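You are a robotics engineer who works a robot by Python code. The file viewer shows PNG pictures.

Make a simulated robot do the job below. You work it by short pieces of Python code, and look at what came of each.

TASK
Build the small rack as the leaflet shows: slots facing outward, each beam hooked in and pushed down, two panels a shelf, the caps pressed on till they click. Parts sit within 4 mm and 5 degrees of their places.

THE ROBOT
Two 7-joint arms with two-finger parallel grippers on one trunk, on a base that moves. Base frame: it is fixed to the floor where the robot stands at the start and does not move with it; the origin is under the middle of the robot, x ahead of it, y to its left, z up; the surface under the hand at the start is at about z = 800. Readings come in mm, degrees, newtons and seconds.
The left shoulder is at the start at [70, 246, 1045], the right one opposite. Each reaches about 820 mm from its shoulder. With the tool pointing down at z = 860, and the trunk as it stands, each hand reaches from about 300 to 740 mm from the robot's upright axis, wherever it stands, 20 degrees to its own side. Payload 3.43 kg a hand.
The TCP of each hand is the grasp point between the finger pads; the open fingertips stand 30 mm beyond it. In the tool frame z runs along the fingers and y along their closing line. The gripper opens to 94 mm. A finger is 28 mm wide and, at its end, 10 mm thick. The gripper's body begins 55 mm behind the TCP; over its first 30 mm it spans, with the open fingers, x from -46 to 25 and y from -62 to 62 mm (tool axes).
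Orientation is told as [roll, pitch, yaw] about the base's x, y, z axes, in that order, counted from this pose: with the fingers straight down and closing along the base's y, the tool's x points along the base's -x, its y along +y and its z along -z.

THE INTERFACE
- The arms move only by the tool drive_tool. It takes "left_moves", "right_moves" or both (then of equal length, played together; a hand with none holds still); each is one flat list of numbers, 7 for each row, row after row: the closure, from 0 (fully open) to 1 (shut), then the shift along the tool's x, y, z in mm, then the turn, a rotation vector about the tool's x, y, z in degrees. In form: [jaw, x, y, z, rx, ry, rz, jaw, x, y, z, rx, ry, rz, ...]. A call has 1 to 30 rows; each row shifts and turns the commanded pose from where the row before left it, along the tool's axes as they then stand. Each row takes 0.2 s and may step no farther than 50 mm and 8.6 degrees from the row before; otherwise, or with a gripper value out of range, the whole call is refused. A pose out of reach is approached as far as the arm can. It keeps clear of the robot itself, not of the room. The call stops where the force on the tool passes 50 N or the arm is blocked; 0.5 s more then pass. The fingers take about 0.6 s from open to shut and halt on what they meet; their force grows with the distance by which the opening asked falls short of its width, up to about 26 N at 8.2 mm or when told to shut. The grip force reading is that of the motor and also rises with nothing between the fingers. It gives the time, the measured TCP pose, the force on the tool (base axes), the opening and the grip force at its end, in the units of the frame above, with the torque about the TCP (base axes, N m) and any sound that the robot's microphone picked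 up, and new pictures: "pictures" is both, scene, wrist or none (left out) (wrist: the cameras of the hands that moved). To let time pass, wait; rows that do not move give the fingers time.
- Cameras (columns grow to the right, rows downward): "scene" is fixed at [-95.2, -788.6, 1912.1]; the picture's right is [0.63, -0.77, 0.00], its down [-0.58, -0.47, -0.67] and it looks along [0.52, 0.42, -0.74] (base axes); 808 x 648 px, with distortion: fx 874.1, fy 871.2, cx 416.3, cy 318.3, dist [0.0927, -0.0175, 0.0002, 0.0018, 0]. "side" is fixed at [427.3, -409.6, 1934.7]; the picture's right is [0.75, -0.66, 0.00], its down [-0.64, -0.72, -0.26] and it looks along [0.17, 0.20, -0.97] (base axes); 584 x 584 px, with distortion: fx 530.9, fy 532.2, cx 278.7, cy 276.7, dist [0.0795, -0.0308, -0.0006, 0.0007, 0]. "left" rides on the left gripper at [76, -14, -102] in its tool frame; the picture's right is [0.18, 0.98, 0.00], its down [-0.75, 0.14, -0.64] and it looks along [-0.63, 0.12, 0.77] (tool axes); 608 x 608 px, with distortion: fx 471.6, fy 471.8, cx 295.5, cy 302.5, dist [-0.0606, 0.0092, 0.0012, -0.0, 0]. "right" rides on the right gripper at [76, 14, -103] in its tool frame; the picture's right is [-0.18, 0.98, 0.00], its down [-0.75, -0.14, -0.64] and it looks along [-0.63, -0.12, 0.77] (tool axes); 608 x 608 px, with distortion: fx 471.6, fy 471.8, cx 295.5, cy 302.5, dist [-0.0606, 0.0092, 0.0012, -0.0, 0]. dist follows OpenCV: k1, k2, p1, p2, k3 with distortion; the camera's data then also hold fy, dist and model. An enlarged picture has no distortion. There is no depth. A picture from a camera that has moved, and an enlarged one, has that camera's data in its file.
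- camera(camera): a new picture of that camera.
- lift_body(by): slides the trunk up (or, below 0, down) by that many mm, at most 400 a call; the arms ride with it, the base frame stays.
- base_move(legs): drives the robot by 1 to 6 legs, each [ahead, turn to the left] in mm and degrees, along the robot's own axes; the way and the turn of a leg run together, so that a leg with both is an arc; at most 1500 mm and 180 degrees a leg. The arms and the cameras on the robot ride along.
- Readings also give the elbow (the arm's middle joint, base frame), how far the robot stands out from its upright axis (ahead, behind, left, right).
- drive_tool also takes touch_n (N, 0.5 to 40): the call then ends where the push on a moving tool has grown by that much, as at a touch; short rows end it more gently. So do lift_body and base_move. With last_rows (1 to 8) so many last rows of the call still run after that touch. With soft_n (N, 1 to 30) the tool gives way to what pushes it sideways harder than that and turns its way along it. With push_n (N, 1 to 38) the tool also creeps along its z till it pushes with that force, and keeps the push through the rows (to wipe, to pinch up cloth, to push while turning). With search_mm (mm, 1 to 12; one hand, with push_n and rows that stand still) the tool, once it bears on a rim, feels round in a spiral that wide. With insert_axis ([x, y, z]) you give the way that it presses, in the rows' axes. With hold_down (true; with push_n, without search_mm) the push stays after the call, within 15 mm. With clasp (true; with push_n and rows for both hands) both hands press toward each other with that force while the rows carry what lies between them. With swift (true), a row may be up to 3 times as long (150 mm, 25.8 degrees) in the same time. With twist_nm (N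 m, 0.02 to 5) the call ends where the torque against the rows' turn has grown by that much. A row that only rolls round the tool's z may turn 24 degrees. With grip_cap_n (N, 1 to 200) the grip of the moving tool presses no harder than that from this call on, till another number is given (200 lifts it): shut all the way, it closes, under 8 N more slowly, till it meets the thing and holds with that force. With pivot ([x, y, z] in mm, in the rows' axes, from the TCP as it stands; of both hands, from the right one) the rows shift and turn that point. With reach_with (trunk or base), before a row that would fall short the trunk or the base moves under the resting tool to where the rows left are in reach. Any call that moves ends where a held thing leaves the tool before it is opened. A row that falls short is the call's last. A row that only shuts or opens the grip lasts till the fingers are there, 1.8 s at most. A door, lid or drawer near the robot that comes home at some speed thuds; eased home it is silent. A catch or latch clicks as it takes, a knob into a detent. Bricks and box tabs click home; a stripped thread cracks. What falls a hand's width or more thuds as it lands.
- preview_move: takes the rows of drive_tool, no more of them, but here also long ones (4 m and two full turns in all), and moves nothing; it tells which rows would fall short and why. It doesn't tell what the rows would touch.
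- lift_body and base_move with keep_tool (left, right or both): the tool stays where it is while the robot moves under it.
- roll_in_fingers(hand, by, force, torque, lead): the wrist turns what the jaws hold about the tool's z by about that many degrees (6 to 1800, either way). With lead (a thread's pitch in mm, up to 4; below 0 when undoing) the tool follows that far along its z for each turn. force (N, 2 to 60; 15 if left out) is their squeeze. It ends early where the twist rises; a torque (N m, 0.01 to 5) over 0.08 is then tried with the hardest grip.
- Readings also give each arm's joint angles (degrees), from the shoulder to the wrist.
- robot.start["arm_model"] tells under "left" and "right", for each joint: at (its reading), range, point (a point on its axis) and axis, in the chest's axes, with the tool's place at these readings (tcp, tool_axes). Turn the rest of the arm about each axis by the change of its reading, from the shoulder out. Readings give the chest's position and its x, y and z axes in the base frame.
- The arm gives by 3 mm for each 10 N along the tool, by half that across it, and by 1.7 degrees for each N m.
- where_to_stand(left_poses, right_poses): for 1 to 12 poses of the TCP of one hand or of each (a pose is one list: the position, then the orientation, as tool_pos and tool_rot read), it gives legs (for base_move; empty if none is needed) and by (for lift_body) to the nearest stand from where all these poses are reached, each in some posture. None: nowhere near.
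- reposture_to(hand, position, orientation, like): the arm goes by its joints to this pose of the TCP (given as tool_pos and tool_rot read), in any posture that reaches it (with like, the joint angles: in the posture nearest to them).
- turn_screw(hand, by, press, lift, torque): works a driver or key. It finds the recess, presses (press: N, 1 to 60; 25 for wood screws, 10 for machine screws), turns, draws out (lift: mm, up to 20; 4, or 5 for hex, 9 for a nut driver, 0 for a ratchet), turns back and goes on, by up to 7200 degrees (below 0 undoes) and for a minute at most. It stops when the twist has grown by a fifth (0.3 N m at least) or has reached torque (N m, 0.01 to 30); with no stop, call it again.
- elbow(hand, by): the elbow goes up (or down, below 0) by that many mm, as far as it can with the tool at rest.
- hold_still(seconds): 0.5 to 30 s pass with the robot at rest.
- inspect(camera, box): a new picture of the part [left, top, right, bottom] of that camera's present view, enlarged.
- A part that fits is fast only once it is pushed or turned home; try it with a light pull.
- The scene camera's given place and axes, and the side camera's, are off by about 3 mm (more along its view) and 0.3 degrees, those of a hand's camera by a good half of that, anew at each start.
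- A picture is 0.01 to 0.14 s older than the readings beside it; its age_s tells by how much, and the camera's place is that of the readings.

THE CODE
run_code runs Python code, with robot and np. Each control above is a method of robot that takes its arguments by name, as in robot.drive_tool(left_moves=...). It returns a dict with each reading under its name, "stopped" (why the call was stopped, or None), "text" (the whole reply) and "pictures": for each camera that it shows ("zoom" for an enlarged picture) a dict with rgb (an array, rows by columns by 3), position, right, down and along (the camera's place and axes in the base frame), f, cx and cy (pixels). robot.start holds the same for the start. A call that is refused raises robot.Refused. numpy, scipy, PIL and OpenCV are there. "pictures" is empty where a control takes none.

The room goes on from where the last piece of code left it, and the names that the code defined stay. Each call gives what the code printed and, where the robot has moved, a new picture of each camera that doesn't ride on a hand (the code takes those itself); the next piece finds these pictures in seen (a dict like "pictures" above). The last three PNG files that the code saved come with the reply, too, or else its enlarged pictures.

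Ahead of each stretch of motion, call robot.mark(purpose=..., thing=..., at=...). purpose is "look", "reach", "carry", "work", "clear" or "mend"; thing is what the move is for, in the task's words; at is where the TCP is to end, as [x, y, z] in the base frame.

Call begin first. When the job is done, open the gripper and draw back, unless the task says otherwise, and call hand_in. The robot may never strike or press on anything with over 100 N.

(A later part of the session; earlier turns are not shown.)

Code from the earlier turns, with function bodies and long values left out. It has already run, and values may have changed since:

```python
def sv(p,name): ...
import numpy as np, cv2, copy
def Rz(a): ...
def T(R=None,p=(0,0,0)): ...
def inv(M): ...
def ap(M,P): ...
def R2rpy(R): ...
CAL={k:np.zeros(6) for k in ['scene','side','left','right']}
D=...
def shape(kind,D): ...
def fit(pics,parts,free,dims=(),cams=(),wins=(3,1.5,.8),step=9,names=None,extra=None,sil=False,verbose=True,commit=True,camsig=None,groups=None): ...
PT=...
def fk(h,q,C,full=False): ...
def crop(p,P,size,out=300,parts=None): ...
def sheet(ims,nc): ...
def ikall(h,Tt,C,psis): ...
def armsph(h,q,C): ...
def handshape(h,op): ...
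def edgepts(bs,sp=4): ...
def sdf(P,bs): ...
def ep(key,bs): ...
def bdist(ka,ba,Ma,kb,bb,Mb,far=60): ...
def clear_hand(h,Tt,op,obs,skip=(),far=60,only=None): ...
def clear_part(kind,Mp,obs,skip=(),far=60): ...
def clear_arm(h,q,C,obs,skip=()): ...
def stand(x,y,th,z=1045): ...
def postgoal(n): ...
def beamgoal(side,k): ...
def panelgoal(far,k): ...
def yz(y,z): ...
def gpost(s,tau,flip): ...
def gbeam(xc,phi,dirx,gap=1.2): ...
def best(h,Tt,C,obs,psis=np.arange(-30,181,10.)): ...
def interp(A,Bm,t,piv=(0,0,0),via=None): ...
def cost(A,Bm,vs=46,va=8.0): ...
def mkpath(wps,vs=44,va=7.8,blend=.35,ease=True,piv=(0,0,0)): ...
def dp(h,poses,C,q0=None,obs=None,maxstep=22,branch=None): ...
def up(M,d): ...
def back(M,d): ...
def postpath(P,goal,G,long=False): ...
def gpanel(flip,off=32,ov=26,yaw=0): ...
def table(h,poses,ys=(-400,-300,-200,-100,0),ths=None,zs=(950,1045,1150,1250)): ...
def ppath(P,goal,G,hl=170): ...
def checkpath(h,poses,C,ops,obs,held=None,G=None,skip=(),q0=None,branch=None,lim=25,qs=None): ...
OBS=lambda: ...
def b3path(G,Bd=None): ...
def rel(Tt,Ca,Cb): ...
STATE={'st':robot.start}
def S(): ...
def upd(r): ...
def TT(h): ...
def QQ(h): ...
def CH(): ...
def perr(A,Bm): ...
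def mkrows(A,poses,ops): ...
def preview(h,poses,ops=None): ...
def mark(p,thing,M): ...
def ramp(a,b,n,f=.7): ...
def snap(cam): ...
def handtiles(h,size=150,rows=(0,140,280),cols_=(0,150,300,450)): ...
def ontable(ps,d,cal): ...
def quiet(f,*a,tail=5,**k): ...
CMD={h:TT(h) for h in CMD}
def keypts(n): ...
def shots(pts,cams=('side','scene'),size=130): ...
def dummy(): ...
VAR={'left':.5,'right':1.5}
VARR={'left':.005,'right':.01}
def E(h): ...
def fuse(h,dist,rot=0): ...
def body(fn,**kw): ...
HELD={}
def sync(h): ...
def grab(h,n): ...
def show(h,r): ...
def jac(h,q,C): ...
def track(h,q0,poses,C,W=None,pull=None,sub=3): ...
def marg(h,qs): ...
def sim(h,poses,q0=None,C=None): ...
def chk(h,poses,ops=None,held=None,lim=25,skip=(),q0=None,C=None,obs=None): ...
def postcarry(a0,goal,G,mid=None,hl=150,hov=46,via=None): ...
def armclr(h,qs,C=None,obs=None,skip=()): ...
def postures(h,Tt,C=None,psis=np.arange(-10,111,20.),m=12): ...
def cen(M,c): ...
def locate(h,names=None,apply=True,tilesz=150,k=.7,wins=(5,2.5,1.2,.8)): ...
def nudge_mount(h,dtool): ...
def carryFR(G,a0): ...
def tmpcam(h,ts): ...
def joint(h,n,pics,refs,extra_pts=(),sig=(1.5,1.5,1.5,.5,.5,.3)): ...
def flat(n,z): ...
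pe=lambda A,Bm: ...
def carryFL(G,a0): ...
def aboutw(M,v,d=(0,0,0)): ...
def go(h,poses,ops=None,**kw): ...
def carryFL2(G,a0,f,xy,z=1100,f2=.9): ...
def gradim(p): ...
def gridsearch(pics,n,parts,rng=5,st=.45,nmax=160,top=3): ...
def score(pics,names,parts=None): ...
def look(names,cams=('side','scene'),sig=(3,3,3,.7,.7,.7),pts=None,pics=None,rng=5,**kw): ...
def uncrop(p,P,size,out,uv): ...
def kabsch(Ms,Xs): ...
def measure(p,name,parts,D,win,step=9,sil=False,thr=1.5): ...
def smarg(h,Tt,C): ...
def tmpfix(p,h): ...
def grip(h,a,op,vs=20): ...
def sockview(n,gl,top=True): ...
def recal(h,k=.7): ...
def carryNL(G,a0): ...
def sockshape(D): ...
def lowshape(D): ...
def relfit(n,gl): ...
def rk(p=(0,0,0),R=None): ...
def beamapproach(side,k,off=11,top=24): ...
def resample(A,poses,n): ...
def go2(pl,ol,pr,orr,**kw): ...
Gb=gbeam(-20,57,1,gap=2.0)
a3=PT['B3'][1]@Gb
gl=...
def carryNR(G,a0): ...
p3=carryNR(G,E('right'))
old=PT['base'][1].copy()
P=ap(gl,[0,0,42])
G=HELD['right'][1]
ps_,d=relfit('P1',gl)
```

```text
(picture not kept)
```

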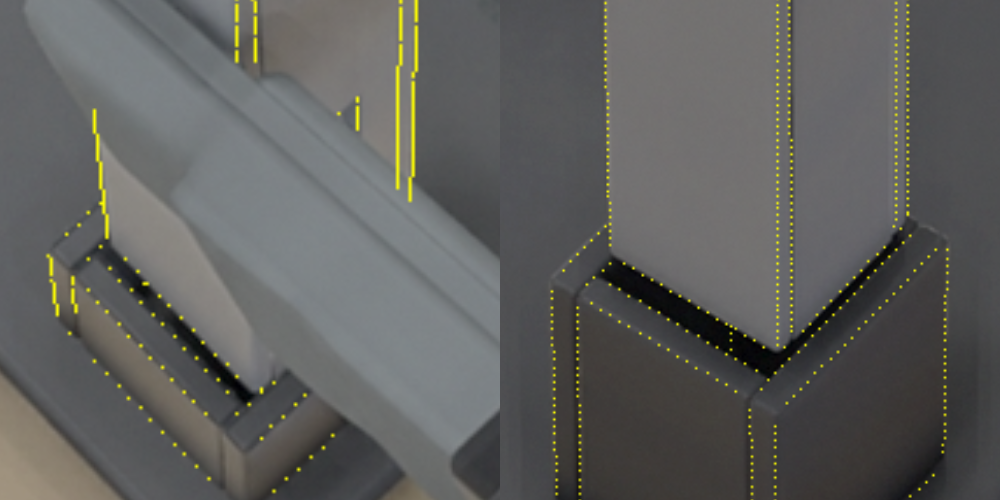

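```python
PT['P1']=('post',T(PT['P1'][1][:3,:3],gl[:3,3]+[1.0,-.4,43.5]));grab('right','P1');G=HELD['right'][1]
ps=[up(gl,[0,0,z])@G for z in(42.5,41.3,39.5,36,30,22,14,7,2,-2,-5)]
qs=chk('right',ps,skip=['base','table'],lim=35)
r=go('right',ps,touch_n=7);print(pe(PT['P1'][1],gl))
sv(sheet([crop(p,P,60,400) for p in shots([P],size=60)],2),'a.png')
```

```text
rows 11 margin (43.7, 'q4@0') maxstep 1 min|q6| 47
  hand-A4 19.7@10
  q first [ 82.5  56.   75.9 100.3 -13.4 -47.4 -77.4] last [ 76.1  53.2  76.5  95.6 -12.2 -46.6 -84.2] psi [81, 81, 81, 81, 81, 81, 81, 81, 81, 81, 81]
t 104.1 right stop: stopped in row 5 (right hand): the force on the tool changed by as much as was asked; the commanded pose now lies on the row's line, as far along as the tool got pos [ 572.5 -261.3 1015.1] F [ 0.8 -0.5  0.3] M [ 0.07 -0.08 -0.03] op 23.7 grip 26.2 q [ 82.  56.  76. 101. -13. -47. -78.] psi 82
   >> stopped in row 5 (right hand): the force on the tool changed by as much as was asked; the commanded pose now lies on the row's line, as far along as the tool got
   err [-1.9 -0.9 46. ] [ 0.57 -0.15 -0.22]
[-1.38  0.66 41.19] [ 0.57 -0.15 -0.22]
at 104 s; pictures: scene, side, a.png
```

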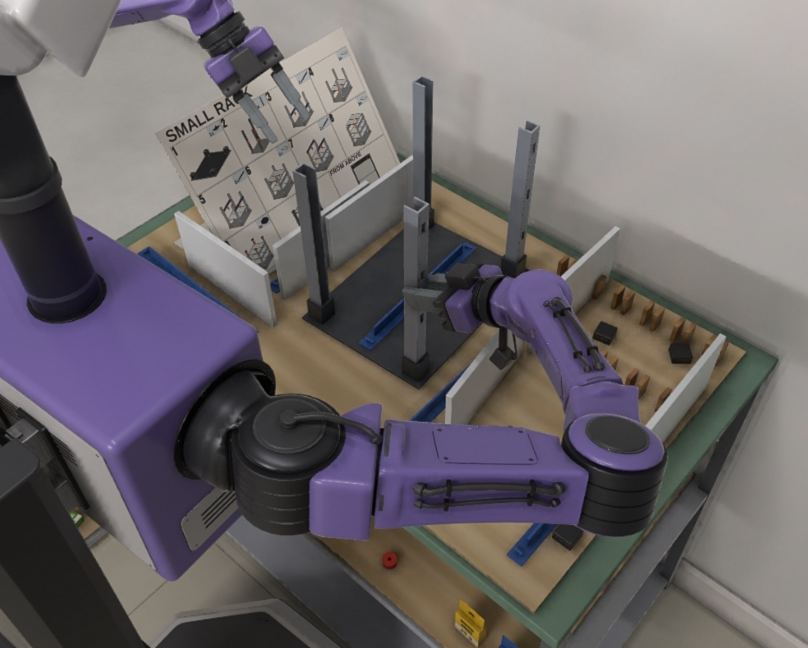

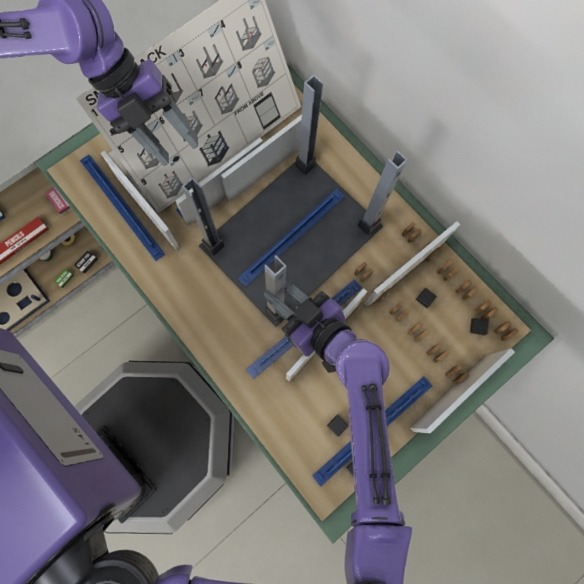

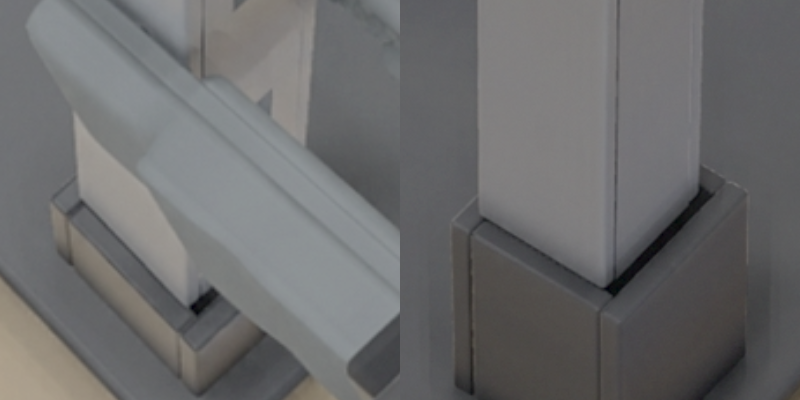

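```python
PT['P1']=('post',up(gl,[-.3,.8,41]));pics=look('P1',sig=(1.5,1.5,1,.5,.3,.15),rng=2.5);print(pe(PT['P1'][1],gl));sockview('P1',gl);ps_,d=relfit('P1',gl)
sv(sheet([crop(p,P,46,600,None) for p in STATE['sb']],2),'a.png')
```

```text
P1 moved [-0.35  0.84 -0.31] [0.61 0.09 0.02] sd  [0.14 0.14 0.22 0.03 0.03 0.13]  scene:1328/0.10 side:1079/0.14 alts [(91.8, 0.0), (91.8, 0.1), (91.8, 0.1), (90.8, 0.1), (86.5, 0.4), (77.9, 1.0)]
[-0.65  1.64 40.69] [0.61 0.09 0.02]
socket [-0.37 -0.21  0.56] post [-0.58  1.65 40.38]
at 104 s; pictures: z.png, a.png
```

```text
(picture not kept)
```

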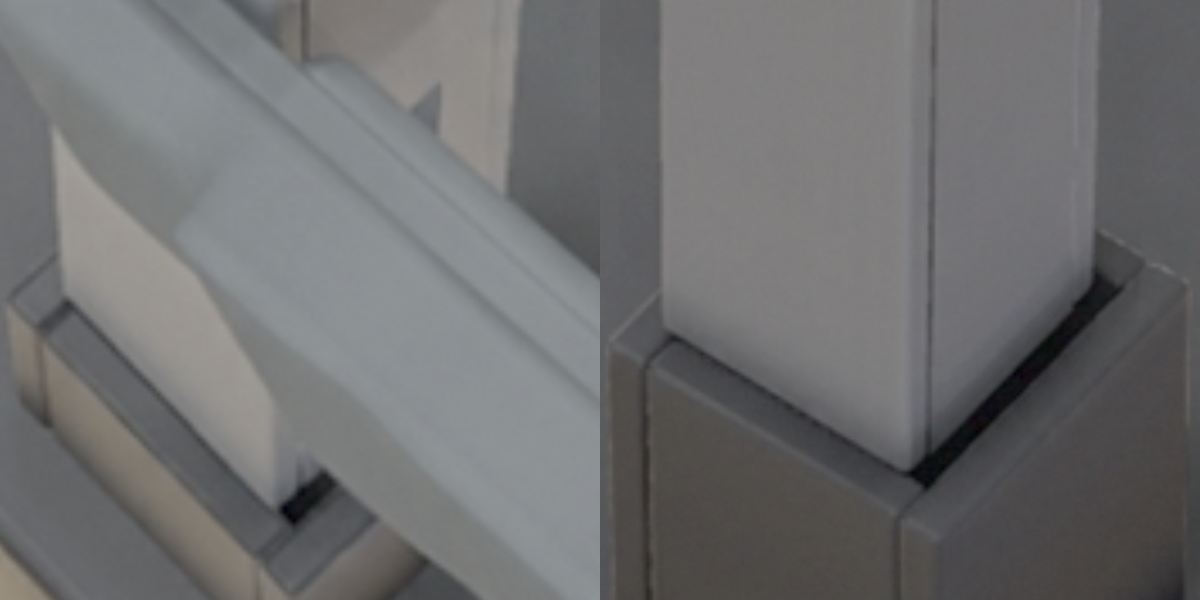

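```python
PT['P1']=('post',T(PT['P1'][1][:3,:3],gl[:3,3]+[-.3,1.8,40.5]));grab('right','P1');G=HELD['right'][1]
r=go('right',[interp(PT['P1'][1],up(gl,41.8),.6)@G,up(gl,41.6)@G])
pics=look('P1',sig=(1.5,1.5,1.5,.3,.3,.15),rng=2.5);print(pe(PT['P1'][1],gl));sockview('P1',gl);ps_,d=relfit('P1',gl)
sv(sheet([crop(p,P,46,500,None) for p in STATE['sb']],2),'a.png')
```

```text
t 104.7 right stop: None pos [ 573.3 -260.5 1016.9] F [ 0.4 -0.4 -0.7] M [-0.01  0.   -0.02] op 23.7 grip 25.6 q [ 83.  56.  75. 101. -14. -46. -77.] psi 81
   err [0.8 0.9 0.4] [-0.39  0.09  0.01]
P1 moved [-0.57  0.07 -0.55] [-0.15  0.02  0.01] sd  [0.14 0.14 0.22 0.03 0.03 0.13]  scene:1365/0.09 side:1065/0.16 alts [(91.4, 0.0), (91.4, 0.0), (91.4, 0.1), (91.3, 0.1), (91.3, 0.1), (91.3, 0.1)]
[-0.57  0.07 41.05] [-0.15  0.02  0.01]
socket [-0.4  -0.24  1.01] post [-0.5   0.09 40.83]
at 105 s; pictures: scene, side, z.png, a.png
```

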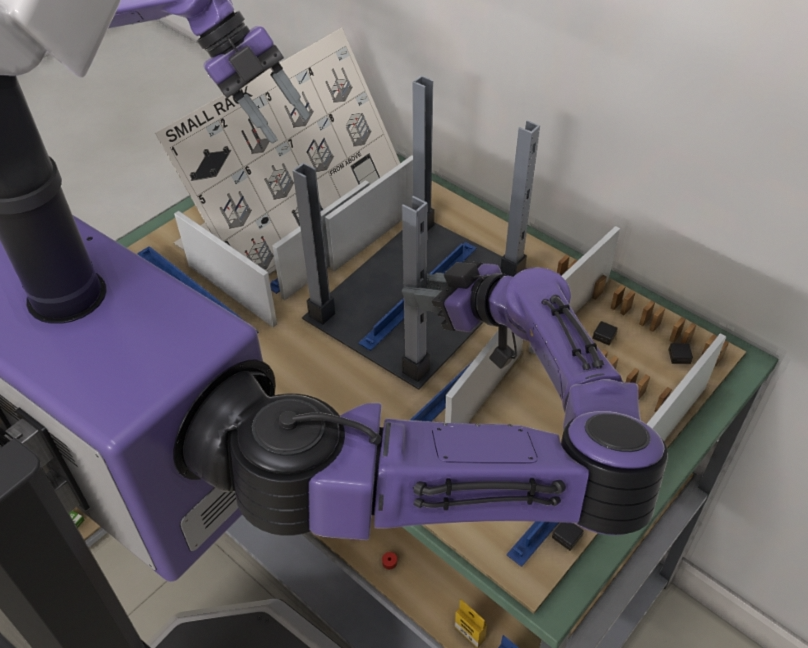

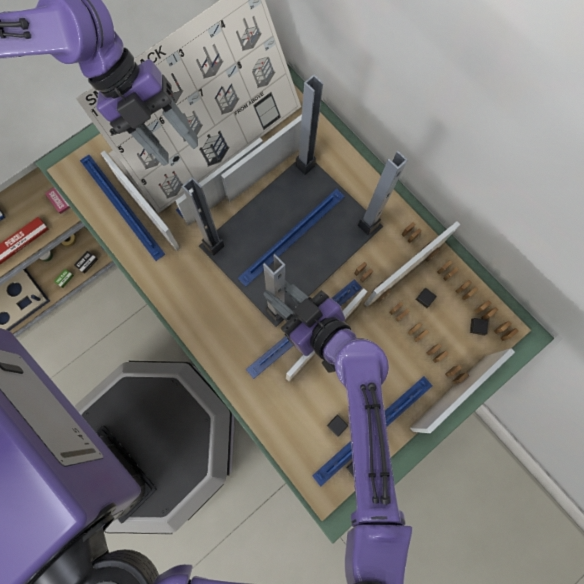

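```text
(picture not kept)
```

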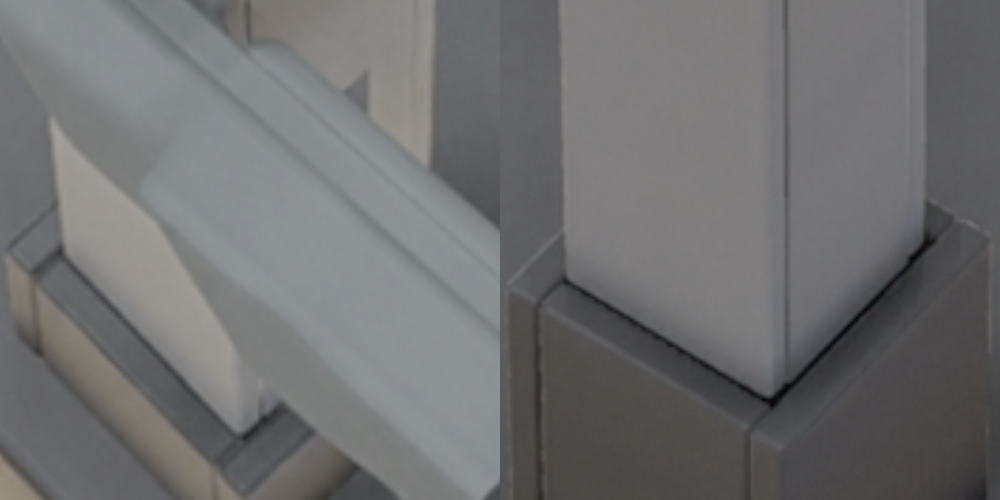

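```python
PT['P1']=('post',T(gl[:3,:3],gl[:3,3]+[-.4,.2,40.8]));grab('right','P1');G=HELD['right'][1]
ps=[up(gl,[0,0,z])@G for z in(41.0,40.3,39,36,30,22,14,7,2,-2,-5)]
r=go('right',ps,touch_n=7);print(pe(PT['P1'][1],gl))
sv(sheet([crop(p,P,60,400) for p in shots([P],size=60)],2),'a.png')
```

```text
t 108.0 right stop: stopped in row 11 (right hand): the force on the tool changed by as much as was asked; the commanded pose now lies on the row's line, as far along as the tool got pos [ 573.2 -259.7  976.2] F [ 0.4  1.2 -0.4] M [0.09 0.05 0.01] op 23.7 grip 25.7 q [ 78.  54.  76.  97. -13. -46. -83.] psi 81
   >> stopped in row 11 (right hand): the force on the tool changed by as much as was asked; the commanded pose now lies on the row's line, as far along as the tool got
   err [0.2 1.9 5.5] [-0.28 -0.03  0.04]
[0.33 1.13 0.42] [-0.28 -0.03  0.04]
at 108 s; pictures: scene, side, a.png
```

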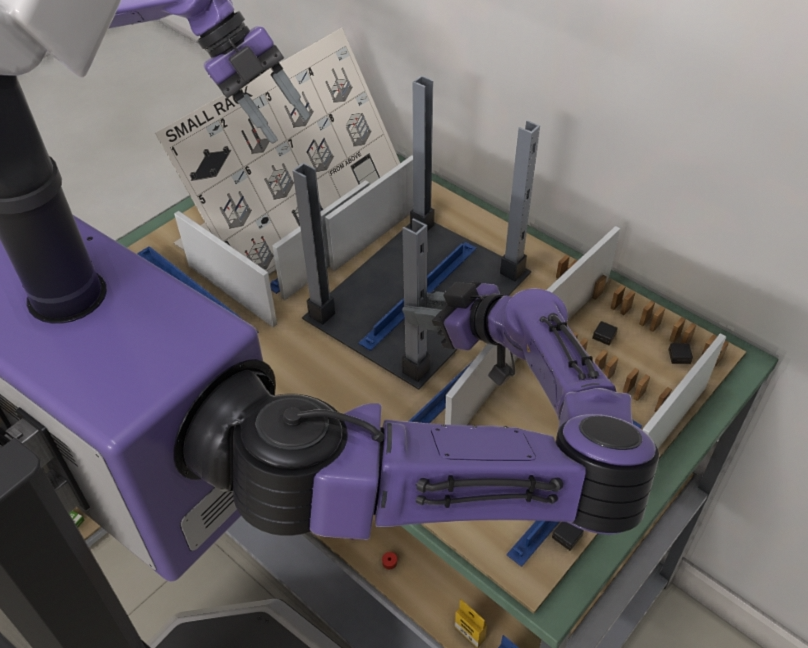

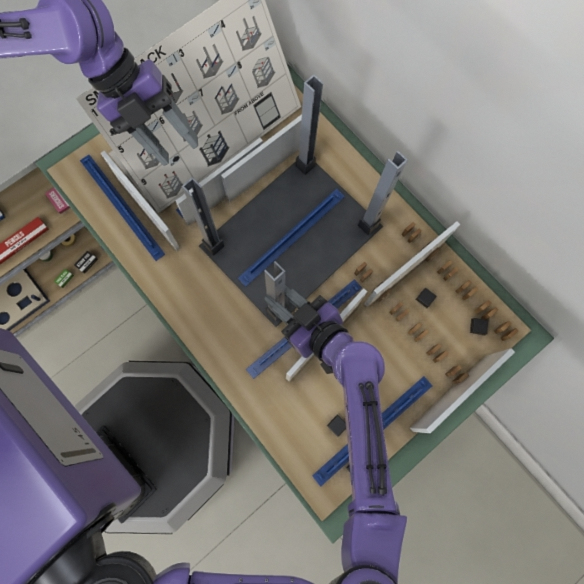

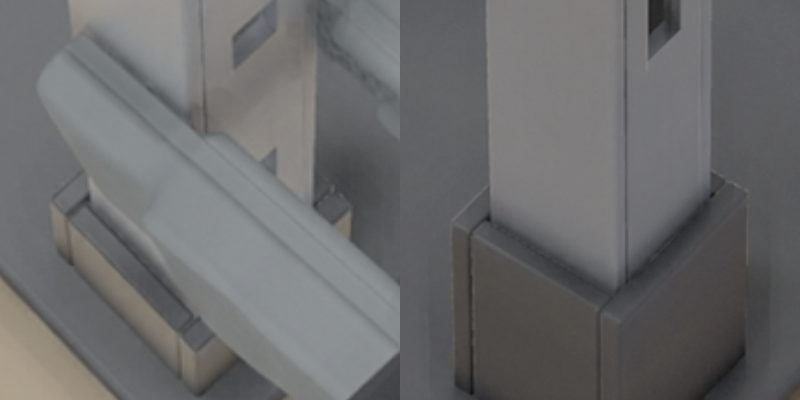

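```python
PT['P1']=('post',gl.copy());HELD.pop('right',None);RK=PT['base'][1].copy()
for n,g_ in(('P2','FR'),('P3','FL'),('P4','NL'),('P1','NR')):PT[n]=('post',postgoal(g_))
c0=E('right');G5=gbeam(20,57,-1,gap=2.0);a5=PT['B5'][1]@G5
b1=up(c0,[0,-30,55])
pr=mkpath([c0,b1,T(interp(b1,a5,.35)[:3,:3],[560,-400,1075]),T(interp(b1,a5,.85)[:3,:3],[535,-520,1000]),up(a5,60),up(a5,32)],blend=[.3,.35,.35,.35])
q1=chk('right',pr+[a5],[46]*3+[24]*(len(pr)-2),held=False)
def carryR(A,G,k,mid=None):
    hi,md,pre=beamapproach('R',k)
    W=[A,up(A,75),T(interp(A,hi,.2)[:3,:3],[A[0,3]+25,A[1,3]+20,1010]),T(interp(A,hi,.75)[:3,:3],[650,-385,1180]),up(hi,[-8,-8,22]),up(hi,-25),md,pre]
    return mkpath([w@G for w in W],vs=38,va=7.2,blend=.35,ease=([.2,.5],[.6,.3]))
q2=chk('right',carryR(PT['B5'][1],G5,0),4,held=('B5',G5),q0=q1[-1],lim=30)
print(clear_hand('right',beamgoal('R',0)@G5,20,OBS(),skip=['B5'])[:4])
pl=mkpath([E('left'),T(interp(E('left'),a3,.7)[:3,:3],[660,-130,1165]),up(a3,[-5,0,150]),up(a3,32)])
q3=chk('left',pl+[a3],24,held=False)
def carryB3(A,G):
    hi,md,pre=beamapproach('L',0)
    W=[A,up(A,90),T(interp(A,hi,.25)[:3,:3],ap(RK,[0,25,270])),T(interp(A,hi,.6)[:3,:3],ap(RK,[0,60,368])),up(hi,[0,3,22]),up(hi,-25),md,pre]
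    return mkpath([w@G for w in W],vs=36,va=7,blend=.3,ease=([.2,.5],[.6,.3]))
q4=chk('left',carryB3(PT['B3'][1],Gb),4,held=('B3',Gb),q0=q3[-1],lim=30)
```

```text
rows 23 margin (-128, 'short') maxstep 22 min|q6| 39
  hand-B5 2.0@22; hand-table 4.1@22; hand-P1 10.8@0; hand-C1 10.9@22; hand-C2 12.6@22
  q first [ 80.2  56.1  75.4  98.7 -12.5 -47.4 -81.1] last [  94.2  100.9   53.4  129.  -163.5  -39.3  -89.5] psi [81, 81, 81, 83, 85, 86, 87, 87, 86, 80, 81, 80]
rows 25 margin (-120, 'short') maxstep 22 min|q6| 40
  hand-P1 -10.6@17; part-P1 3.4@18; part-P2 3.4@18; part-C2 4.8@0; part-table 7.2@0; hand-table 11.5@0; arm-P1 16.4@19; hand-base 17.1@24; hand-C2 18.8@0; part-C1 22.3@0; hand-C1 23.0@0; hand-B3 25.6@24; part-A6 28.3@0
  q first [  94.2  101.    53.1  129.7 -163.6  -40.   -89.2] last [  77.4  -12.4   38.1   60.5 -109.9 -124.2  -87.3] psi [80, 82, 86, 72, 61, 53, 52, 52, 52]
[(8.3, 'P1'), (11.5, 'B3'), (24.6, 'base'), (27.8, 'P4')]
rows 18 margin (19.7, 'q5@17') maxstep 12 min|q6| 70
  hand-B3 2.0@17; hand-base 4.4@17; hand-table 9.2@17; arm-P4 16.1@15; hand-P4 24.5@2
  q first [114.1  60.4  77.7 103.4 -33.2 -80.9 -58.9] last [  82.2    6.6   47.6   80.3 -144.3  -69.7  -35.7] psi [85, 81, 77, 73, 68, 65, 62, 61, 61]
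rows 27 margin (12.3, 'q2@26') maxstep 7 min|q6| 70
  hand-P4 -11.0@19; part-P3 3.4@20; part-P4 3.4@20; part-base 7.0@0; hand-base 11.3@0; part-table 11.8@0; arm-P4 15.4@2; part-A3 15.9@24; hand-table 16.1@0
  q first [  83.2    7.1   47.9   81.6 -143.6  -70.2  -36. ] last [  86.1  -10.7   26.4   71.8 -103.1 -119.   -79.2] psi [61, 61, 57, 52, 46, 40, 35, 34, 34]
at 108 s; pictures: none, as the robot has not moved
```

```python
Tm=E('right');hp={'h':((lambda D:handshape('right',24)),Tm)}
Pc=ap(Tm,[15,0,-85]);zs=shots([Pc],size=200)
for p in zs:p['occ']={}
sv(sheet([crop(p,Pc,200,800,hp) for p in zs],2),'a.png')
ob=OBS();ob={k:v for k,v in ob.items() if k not in('B3',)};ob['opp']=('beam',beamgoal('R',0))
for ph in(50,53,56,59):
    s='%d: '%ph
    for xc in(-15,0,15,30):
        G=gbeam(xc,ph,1,2);v=[]
        for off in(0,12):
            M=up(beamgoal('L',0),RK[:3,1]*off)@G;c=dict((n,d) for d,n in clear_hand('left',M,14,ob));W=np.array([ap(M,[0,0,-190]),ap(M,[0,0,-155])])
            wr=min((sdf(ap(inv(ob[n][1]),W),shape('post',D))-[50,42]).min() for n in('P1','P4'))
            v.append((c['P4'],c['opp'],wr))
        v=np.array(v).min(0);s+=' xc%+d post %.0f opp %.0f wrist %.0f |'%(xc,*v)
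    print(s)
```

```text
50:  xc-15 post 15 opp 5 wrist 1 | xc+0 post 24 opp 5 wrist -3 | xc+15 post 34 opp 5 wrist -3 | xc+30 post 44 opp 5 wrist -4 |
53:  xc-15 post 9 opp 8 wrist 13 | xc+0 post 18 opp 8 wrist 7 | xc+15 post 27 opp 8 wrist 5 | xc+30 post 38 opp 8 wrist 5 |
56:  xc-15 post 3 opp 11 wrist 24 | xc+0 post 11 opp 11 wrist 18 | xc+15 post 20 opp 11 wrist 14 | xc+30 post 32 opp 11 wrist 14 |
59:  xc-15 post -3 opp 14 wrist 32 | xc+0 post 5 opp 14 wrist 29 | xc+15 post 13 opp 14 wrist 25 | xc+30 post 27 opp 14 wrist 23 |
at 108 s; pictures: a.png
```

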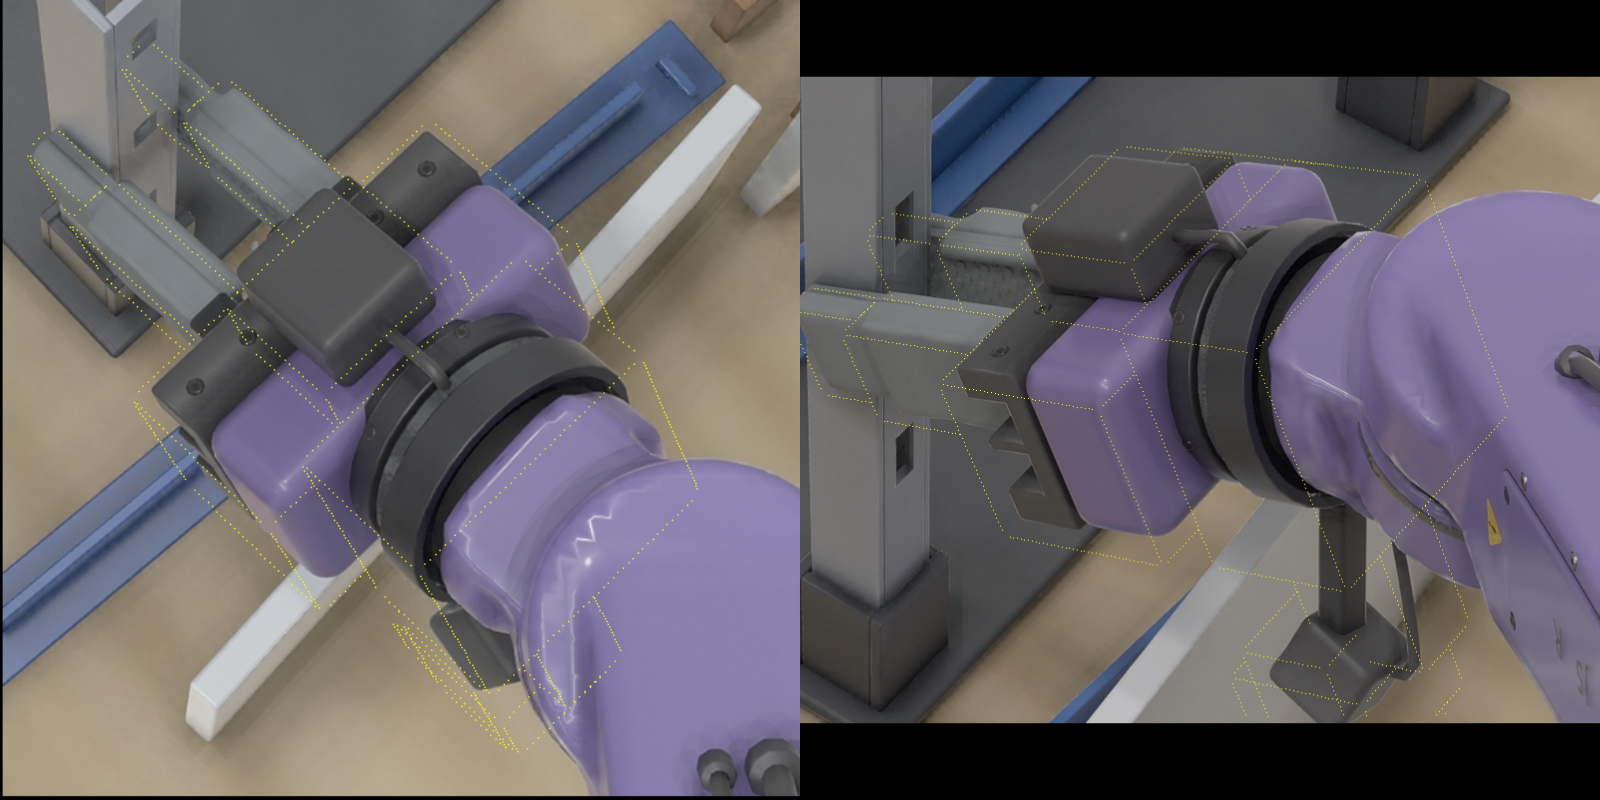

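```python
def beamapproach(side,k,off=10.5,top=14):
    sy=1 if side=='L' else -1;gl=beamgoal(side,k);ny=RK[:3,1]*sy
    hi=up(gl,ny*top+[0,0,1160-gl[2,3]]);ins=up(gl,[0,0,11.5])
    return hi,up(ins,ny*(off+2)+[0,0,min(55,1160-ins[2,3]-35)]),up(ins,ny*off)
def plist(h,Tt,C=None,pss=np.arange(-10,131,20.)):
    C=CH() if C is None else C;Q,mg,El=ikall(h,Tt,C,pss)
    for i in range(len(pss)):print(int(pss[i]),[Q[i,k].round() for k in range(4) if mg[i,k]>0],El[i].round(),clear_arm(h,Q[i,3],C,OBS())[0])
G5=gbeam(-5,56,-1,gap=2.0);a5=PT['B5'][1]@G5
plist('right',a5);print();plist('right',beamgoal('R',0)@G5);print();plist('right',up(beamgoal('R',0),270)@G5);print(QQ('right'))
```

```text
-10 [array([104.,  19., -11., 114., -42.,  80., 161.])] [ 432. -518. 1283.] (54.2, 'B5')
10 [array([107.,  36.,  -3., 114., -45.,  73., 147.])] [ 395. -594. 1283.] (54.2, 'B5')
30 [array([106.,  54.,   7., 114., -46.,  64., 134.])] [ 341. -656. 1264.] (54.2, 'B5')
50 [array([ 96.,  71.,  25., 114., -45.,  55., 119.])] [ 276. -696. 1228.] (54.2, 'B5')
70 [array([ 27.,  81., 101., 114., -40.,  46., 102.]), array([ 27.,  81., 101., 114., 164., -46., -54.])] [ 208. -710. 1180.] (54.2, 'B5')
90 [array([156., 112., -20., 114., -31.,  38.,  80.])] [ 145. -695. 1124.] (54.2, 'B5')
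110 [array([149., 130.,  -4., 114., -17.,  33.,  51.])] [  96. -655. 1069.] (54.2, 'B5')
130 [] [  65. -593. 1021.] (54.2, 'B5')

-10 [] [ 361. -241. 1160.] (16.1, 'P4')
10 [] [ 381. -265. 1160.] (16.1, 'P4')
30 [] [ 395. -291. 1151.] (16.1, 'P4')
50 [array([ 71., -18.,  36.,  44.,  -9., 114.,   8.]), array([  71.,  -18.,   36.,   44., -114., -114.,  -97.])] [ 402. -316. 1135.] (16.1, 'P4')
70 [array([ 66., -12.,  53.,  44., -30., 117.,  -0.]), array([  66.,  -12.,   53.,   44., -132., -117., -102.])] [ 400. -338. 1113.] (16.1, 'P4')
90 [array([ 58.,  -8.,  70.,  44., -49., 117.,  -7.]), array([  58.,   -8.,   70.,   44., -151., -117., -109.])] [ 390. -353. 1087.] (16.1, 'P4')
110 [array([ 51.,  -6.,  87.,  44., -67., 113., -12.])] [ 373. -360. 1062.] (16.1, 'P4')
130 [array([ 42.,  -7., 104.,  44., -82., 107., -14.])] [ 352. -358. 1040.] (16.1, 'P4')

-10 [] [ 326. -248. 1397.] (31.2, 'P4')
10 [array([131., -22.,  31.,  85.,  38., 101.,  16.]), array([ 131.,  -22.,   31.,   85.,  -80., -101., -102.])] [ 367. -299. 1397.] (31.2, 'P4')
30 [array([122., -11.,  42.,  85.,  15., 116.,   2.]), array([ 122.,  -11.,   42.,   85.,  -88., -116., -100.])] [ 404. -348. 1374.] (31.1, 'P4')
50 [array([111.,  -1.,  55.,  85., -11., 130., -16.]), array([ 111.,   -1.,   55.,   85.,  -96., -130., -101.])] [ 432. -390. 1333.] (31.1, 'P4')
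70 [array([ 98.,   6.,  69.,  85., -37., 141., -35.]), array([  98.,    6.,   69.,   85., -108., -141., -105.])] [ 446. -420. 1277.] (31.2, 'P4')
90 [array([ 84.,   9.,  85.,  85., -60., 144., -50.]), array([  84.,    9.,   85.,   85., -126., -144., -116.])] [ 447. -435. 1213.] (27.7, 'P1')
110 [array([ 70.,   8., 101.,  85., -76., 139., -59.]), array([  70.,    8.,  101.,   85., -150., -139., -133.])] [ 432. -432. 1149.] (14.6, 'P1')
130 [array([ 56.,   3., 116.,  85., -86., 127., -62.])] [ 405. -412. 1093.] (15.7, 'P1')
[ 77.9  53.5  75.5  96.9 -12.8 -45.5 -83.2]
at 108 s; pictures: none, as the robot has not moved
```

```python
def ikpsi(h,Tt,psi,sign,C=None,q2lt=True):
    Q,mg,El=ikall(h,Tt,CH() if C is None else C,np.array([float(psi)]))
    c=[Q[0,k] for k in range(4) if np.sign(Q[0,k,5])==sign and mg[0,k]>0];c.sort(key=lambda q:(q[1]>90)==q2lt);return c[0] if c else None
def jpath(h,q0,q1,n=16,C=None):
    C=CH() if C is None else C;qs=np.array([q0+(q1-q0)*t for t in np.linspace(0,1,n+1)[1:]]);return [fk(h,q,C) for q in qs],qs
b1=up(c0,[0,-32,55]);b2=up(c0,[-25,-75,130])
pr1=mkpath([c0,b1,b2]);q1=chk('right',pr1,46,held=False)
for dz,psi in[(130,50),(130,35),(90,45)]:
    tg=up(a5,[20,0,dz]);qt=ikpsi('right',tg,psi,1);print(qt)
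    if qt is None:continue
    pp,qs=jpath('right',q1[-1],qt);checkpath('right',pp,CH(),46,OBS(),qs=qs,lim=60);print(np.array([p[:3,3] for p in pp[1::3]]).round())
    p2=mkpath([tg,up(a5,32),a5]);q2=chk('right',p2,24,held=False,q0=qt)
    q3=chk('right',carryR(PT['B5'][1],G5,0),4,held=('B5',G5),q0=q2[-1],lim=20)
```

```text
rows 6 margin (33.7, 'q4@5') maxstep 5 min|q6| 47
  hand-P1 9.9@1
  q first [ 79.7  55.8  75.4  98.4 -12.5 -47.2 -81.6] last [ 94.4  72.7  76.2 110.3 -11.7 -60.5 -65.2] psi [81, 81, 81, 83, 84, 84]
[152.8  65.4 -15.2 129.6 -24.   47.  113.5]
  hand-P1 31.9@2; hand-A4 34.9@9; hand-A6 35.9@15
  q first [ 98.   72.2  70.5 111.5 -12.5 -53.8 -54. ] last [152.8  65.4 -15.2 129.6 -24.   47.  113.5] psi [82, 78, 74, 69, 65, 61, 56, 52]
[[ 559. -325. 1088.]
 [ 576. -331. 1056.]
 [ 590. -363. 1023.]
 [ 595. -418.  996.]
 [ 585. -493.  979.]]
rows 5 margin (15.9, 'q4@0') maxstep 21 min|q6| 48
  hand-B5 2.0@4; hand-table 4.1@4; hand-C1 17.3@4; hand-C2 17.9@4
  q first [147.8  69.  -12.4 128.1 -26.9  48.2 111.9] last [100.   67.1  18.9 114.  -45.4  57.4 122.6] psi [52, 57, 53, 48, 45]
rows 25 margin (0.0, 'q2@20') maxstep 19 min|q6| 49
  part-P1 3.4@18; part-P2 3.4@18; part-C2 4.8@0; part-table 7.2@0; hand-P1 10.5@15; hand-table 11.6@0
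  q first [102.3  68.6  17.9 115.3 -44.5  56.5 121.1] last [ 79.8 -22.9  20.5  51.   11.6 109.4  17.9] psi [47, 62, 51, 36, 23, 11, 14, 23, 30]
[145.9  51.5 -14.  129.6 -30.7  50.8 130.7]
  hand-A4 -0.6@9; hand-P1 14.1@3; hand-A6 35.9@15
  q first [ 97.6  71.4  70.5 111.5 -12.9 -53.6 -52.9] last [145.9  51.5 -14.  129.6 -30.7  50.8 130.7] psi [82, 77, 72, 66, 60, 53, 46, 39]
[[ 555. -315. 1081.]
 [ 565. -309. 1039.]
 [ 575. -335.  999.]
 [ 581. -394.  970.]
 [ 579. -481.  964.]]
rows 5 margin (15.9, 'q4@0') maxstep 13 min|q6| 53
  hand-B5 2.0@4; hand-table 4.1@4; hand-C1 17.3@4; hand-C2 17.9@4
  q first [141.1  53.9 -11.7 128.1 -33.3  53.  129.6] last [105.2  57.5   9.1 114.  -46.1  62.6 130.8] psi [36, 37, 37, 35, 34]
rows 25 margin (0.1, 'q2@24') maxstep 13 min|q6| 58
  part-P1 3.4@18; part-P2 3.4@18; part-C2 4.8@0; part-table 7.2@0; hand-P1 10.5@15; hand-table 11.6@0
  q first [107.6  58.2   7.8 115.3 -45.5  62.  130. ] last [ 79.8 -22.9  20.5  51.   11.6 109.4  17.9] psi [35, 38, 27, 14, 2, 0, 14, 24, 30]
[135.7  63.3  -5.5 124.8 -32.4  51.4 120.7]
  hand-A4 5.4@8; hand-A6 21.5@15; hand-P1 32.6@2
  q first [ 97.   72.1  71.1 111.2 -13.  -53.6 -53.6] last [135.7  63.3  -5.5 124.8 -32.4  51.4 120.7] psi [82, 78, 74, 69, 64, 59, 54, 48]
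[[ 562. -326. 1079.]
 [ 579. -333. 1035.]
 [ 592. -365.  993.]
 [ 595. -419.  959.]
 [ 584. -493.  938.]]
rows 4 margin (20.7, 'q4@0') maxstep 14 min|q6| 53
  hand-B5 2.0@3; hand-table 4.1@3; hand-C1 17.3@3; hand-C2 17.9@3
  q first [129.8  65.1  -2.1 123.3 -35.6  53.1 120.5] last [103.2  62.4  13.4 114.  -45.9  60.  126.8] psi [45, 44, 41, 40]
rows 25 margin (0.1, 'q2@16') maxstep 16 min|q6| 54
  part-P1 3.4@18; part-P2 3.4@18; part-C2 4.8@0; part-table 7.2@0; hand-P1 10.5@15; hand-table 11.6@0
  q first [105.7  63.4  12.1 115.3 -45.1  59.3 125.7] last [ 79.8 -22.9  20.5  51.   11.6 109.4  17.9] psi [41, 47, 35, 22, 10, -1, 13, 23, 30]
at 108 s; pictures: none, as the robot has not moved
```

```python
def repost(h,Tt,like):
    r=upd(robot.reposture_to(hand=h,position=[float(v) for v in Tt[:3,3]],orientation=[float(v) for v in R2rpy(Tt[:3,:3])],like=[float(v) for v in like]))
    show(h,r);e=perr(TT(h),Tt);print('   err',np.array2string(e[0],precision=1),np.array2string(e[1],precision=2))
    CMD[h]=Tt.copy() if np.linalg.norm(e[0])<6 and not r['stopped'] else TT(h);VAR[h]=.7;VARR[h]=.005;fuse(h,0);sync(h);return r
tg=up(a5,[20,0,135]);qt=ikpsi('right',tg,52,1);print(qt)
mark('clear','near right post',b2)
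r=go('right',[c0]+pr1,46)
pp,qs=jpath('right',QQ('right'),qt);checkpath('right',pp,CH(),46,OBS(),qs=qs,lim=60)
mark('reach','beam for the lowest right slots',a5)
r=repost('right',tg,qt)
look(['P1'],sig=(.4,.4,.4,1,1,1),rng=1);print(pe(PT['P1'][1],postgoal('NR')));look(['A4','A6'],sig=(1,1,0,0,0,1))
```

```text
[155.9  66.8 -16.9 130.2 -22.1  46.2 110.7]
t 110.0 right stop: None pos [ 549.7 -335.6 1105.3] F [-0.1 -0.6 -0.1] M [ 0.   -0.02 -0.03] op 45.6 grip 0.1 q [ 96.  72.  74. 110. -11. -60. -66.] psi 83
   err [ 1.5 -0.9 -0.9] [-0.2  -0.05  0.01]
  hand-P1 34.0@2; hand-A6 38.3@15; hand-A4 43.1@9
  q first [ 99.7  72.1  68.7 111.5 -12.1 -53.6 -54.6] last [155.9  66.8 -16.9 130.2 -22.1  46.2 110.7] psi [81, 77, 73, 69, 65, 61, 57, 54]
t 113.6 right stop: None pos [ 568.1 -549.   978.8] F [-0.1  0.3 -0.4] M [-0.01 -0.01  0.01] op 45.6 grip 0.1 q [156.  67. -17. 131. -21.  47. 110.] psi 53
   err [ 0.6  0.4 -1. ] [-0.05  0.2  -0.15]
P1 moved [ 0.15 -0.03  0.73] [-0.02  0.05  0.55] sd  [0.24 0.19 0.22 0.05 0.05 0.31]  scene:1441/0.09 side:615/0.13 alts [(76.5, 0.0), (76.3, 0.3), (75.0, 0.4), (74.9, 0.4), (72.9, 1.3), (71.8, 1.6)]
[ 0.15 -0.03  0.73] [-0.02  0.05  0.55]
A4 moved [0.33 0.09 0.  ] [ 0.    0.   -0.01] sd  [0.29 0.09 0.07]  scene:354/0.07 side:334/0.07 alts [(42.5, 0.0), (42.5, 0.0)]
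A6 moved [-0.   -0.07  0.  ] [0.   0.   0.01] sd  [0.23 0.08 0.06]  scene:355/0.06 side:329/0.09 alts [(43.5, 0.0), (43.5, 0.0)]
at 114 s; pictures: scene, side, z.png
```

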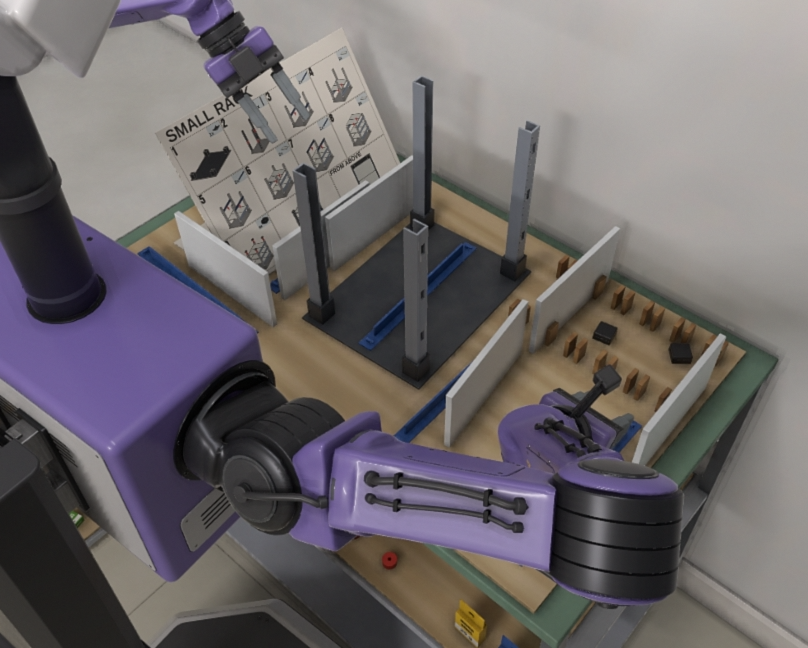

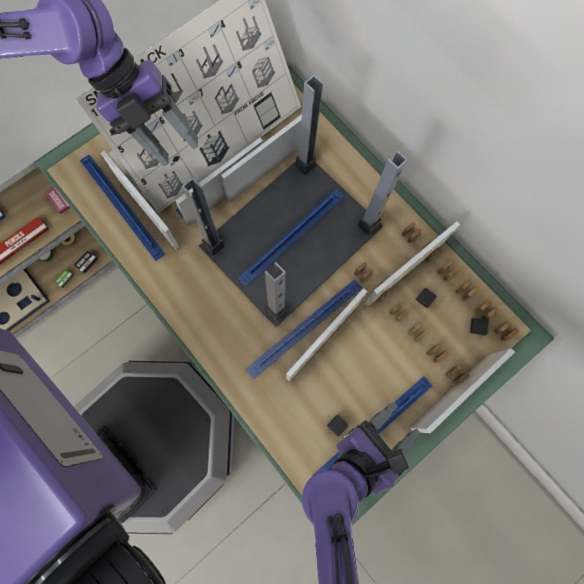

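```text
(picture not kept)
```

```python
posts={'P2':'FR','P3':'FL','P4':'NL','P1':'NR'}
for n,g_ in posts.items():PT[n]=('post',up(postgoal(g_),.4))
names=list(posts)+['base','B3','B4','A1','A2','A3','A4','A5','A6','B1','C3','C4']
pics=shots(np.vstack([keypts(n) for n in names]));print(len(pics))
fr={n:[.3,.3,.7,.05,.05,1] for n in posts};fr.update({n:[.3,.3,.05,0,0,.1] for n in names if n not in posts});fr['B3']=[1,1,.3,0,0,.5]
c_old={k:v.copy() for k,v in CAL.items()}
_=fit(pics,PT,fr,cams=['scene','side'],wins=(1.2,.8,.6),step=16)
for n,g_ in posts.items():print(n,pe(PT[n][1],postgoal(g_)))
print(c_old['scene'],c_old['side']);dummy()
```

```text
51
P2 [ 852.2 -227.4  817.7] moved [ 0.04  0.18  0.25 -0.01  0.    0.24] sd [0.23 0.16 0.3  0.03 0.04 0.37]  scene:1018/0.09 side:740/0.20
P3 [845.1 -27.7 817.4] moved [ 0.03 -0.04 -0.1  -0.   -0.    0.84] sd [0.23 0.22 0.33 0.04 0.04 0.48]  scene:586/0.21 side:398/0.17
P4 [565.2 -37.7 817.7] moved [-0.02 -0.04  0.24 -0.    0.01  0.75] sd [0.16 0.21 0.29 0.04 0.03 0.32]  scene:941/0.21 side:920/0.23
P1 [ 572.6 -237.6  817.9] moved [ 0.19 -0.03  0.39  0.    0.02  0.4 ] sd [0.18 0.16 0.28 0.03 0.03 0.27]  scene:1639/0.09 side:867/0.16
base [ 708.7 -132.6  812. ] moved [-0.   -0.   -0.01  0.02] sd [0.1  0.09 0.05 0.02]  scene:2195/0.17 side:1290/0.18
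B3 [ 709.5 -134.8  819.8] moved [-0.33 -0.4   0.3  -0.01] sd [0.13 0.12 0.17 0.03]  scene:1078/0.12 side:999/0.09
B4 [ 594.7 -304.9  814.4] moved [-0.11  0.04 -0.   -0.02] sd [0.15 0.12 0.05 0.05]  scene:135/0.11 side:786/0.30
A1 [504.8 120.4 874.1] moved [ 0.03  0.09 -0.   -0.01] sd [0.14 0.18 0.05 0.04]  scene:696/0.14 side:461/0.08
A2 [663.1  41.1 874.1] moved [ 0.04  0.02  0.   -0.02] sd [0.14 0.14 0.05 0.07]  scene:491/0.20 side:269/0.09
A3 [768.5  23.1 874.1] moved [-0.06 -0.1  -0.   -0.02] sd [0.16 0.13 0.05 0.07]  scene:532/0.23 side:317/0.08
A4 [ 604.1 -350.   874.1] moved [ 0.1   0.11  0.   -0.  ] sd [0.19 0.12 0.05 0.05]  scene:475/0.07 side:317/0.05
A5 [ 835.6 -358.1  874.1] moved [-0.06 -0.05 -0.    0.  ] sd [0.19 0.11 0.05 0.05]  scene:497/0.08 side:398/0.05
A6 [ 727.8 -599.8  874.1] moved [-0.01  0.07  0.   -0.01] sd [0.22 0.13 0.05 0.06]  scene:217/0.07 side:263/0.08
B1 [469.2 172.7 814.4] moved [-0.01 -0.13 -0.    0.05] sd [0.15 0.16 0.05 0.04]  scene:651/0.09 side:583/0.23
C3 [ 831.4 -428.1  812.1] moved [-0.14  0.   -0.    0.01] sd [0.14 0.12 0.05 0.1 ]  scene:87/0.13 side:77/0.11
C4 [ 869.9 -543.7  812.1] moved [-0.   -0.04  0.   -0.01] sd [0.16 0.14 0.05 0.1 ]  scene:53/0.08 side:82/0.10
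scene [ 1.2   0.32 -6.01 -0.03 -0.1   0.02]
side [ 2.43 -0.06 -0.82 -0.05 -0.09  0.03]
P2 [0.04 0.18 0.65] [-0.01  0.    0.24]
P3 [ 0.03 -0.04  0.3 ] [-0.   -0.    0.84]
P4 [-0.02 -0.04  0.64] [-0.    0.01  0.75]
P1 [ 0.19 -0.03  0.79] [0.   0.02 0.4 ]
[ 1.3  0.7 -6.3 -0.  -0.1  0. ] [ 2.7 -0.5 -0.9 -0.1 -0.1  0. ]
at 114 s; pictures: z.png
```

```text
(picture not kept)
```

```python
RK=PT['base'][1].copy()
def beamgoal(side,k): 
    sy=1 if side=='L' else -1
    return RK@T(Rz(0 if sy>0 else 180),[0,112.3*sy,5.5+95+90*k-9])
def panelgoal(far,k): return RK@T(None,[63 if far else -63,0,5.5+95+90*k-9+3+5])
Gb=gbeam(0,56,1,gap=2.0);a3=PT['B3'][1]@Gb
best_=None
for dy in(-25,-12,0):
    pl=mkpath([E('left'),T(interp(E('left'),a3,.7)[:3,:3],[665,-135+dy*.5,1170]),up(a3,[-5,dy*.5,160]),up(a3,[0,dy*.2,70]),up(a3,30)],vs=40)
    q3=chk('left',pl+[a3],24,held=False)
plist('left',a3,pss=np.arange(10,91,20.))
q4=chk('left',carryB3(PT['B3'][1],Gb),4,held=('B3',Gb),q0=q3[-1],lim=30)
```

```text
rows 19 margin (20.8, 'q5@18') maxstep 11 min|q6| 65
  arm-P4 1.7@15; hand-B3 2.0@18; hand-base 4.7@18; hand-table 9.5@18; hand-P1 22.7@11
  q first [114.1  60.3  77.7 103.4 -33.2 -80.9 -58.7] last [  82.4    5.4   47.6   75.8 -143.2  -64.8  -39.5] psi [85, 81, 77, 72, 67, 64, 61, 60, 60, 60]
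rows 19 margin (20.5, 'q5@18') maxstep 11 min|q6| 65
  arm-P4 1.3@15; hand-B3 2.0@18; hand-base 4.7@18; hand-table 9.5@18
  q first [114.1  60.4  77.7 103.4 -33.1 -80.9 -58.7] last [  82.     5.8   48.3   75.8 -143.5  -64.9  -39.9] psi [85, 81, 77, 72, 68, 64, 62, 61, 61, 60]
rows 19 margin (20.3, 'q5@18') maxstep 11 min|q6| 65
  arm-P4 0.9@15; hand-B3 2.0@18; hand-base 4.7@18; hand-table 9.5@18
  q first [114.1  60.4  77.7 103.4 -33.1 -80.9 -58.8] last [  81.6    6.1   48.9   75.8 -143.7  -65.1  -40.4] psi [85, 81, 77, 73, 68, 65, 62, 61, 61, 61]
10 [array([ 98., -22.,  12.,  76.,  26.,  48., 143.]), array([  98.,  -22.,   12.,   76., -129.,  -48.,  -12.])] [ 410.  -44. 1253.] (35.0, 'P4')
30 [array([ 94., -10.,  26.,  76.,  17.,  56., 127.]), array([  94.,  -10.,   26.,   76., -134.,  -56.,  -23.])] [ 425.   10. 1236.] (15.2, 'P4')
50 [array([ 87.,   1.,  40.,  76.,   7.,  62., 112.]), array([  87.,    1.,   40.,   76., -140.,  -62.,  -34.])] [ 428.   58. 1205.] (5.4, 'P4')
70 [array([77., 10., 56., 76., -4., 67., 98.]), array([  77.,   10.,   56.,   76., -147.,  -67.,  -46.])] [ 416.   97. 1163.] (4.8, 'P4')
90 [array([ 65.,  15.,  74.,  76., -14.,  69.,  84.]), array([  65.,   15.,   74.,   76., -156.,  -69.,  -58.])] [ 393.  120. 1115.] (9.5, 'P4')
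rows 27 margin (11.8, 'q2@26') maxstep 6 min|q6| 66
  arm-P4 0.8@3; part-P4 3.3@26; part-P3 3.3@19; part-base 7.3@0; hand-P4 9.7@19; hand-base 11.6@0; part-table 12.1@0; hand-table 16.4@0; part-A3 16.8@24; arm-P1 27.3@6
  q first [  82.6    6.6   49.2   77.  -143.   -65.6  -40.7] last [  84.3  -11.2   26.6   65.7 -105.3 -114.9  -84.3] psi [61, 61, 58, 52, 47, 41, 35, 34, 35]
at 114 s; pictures: none, as the robot has not moved
```

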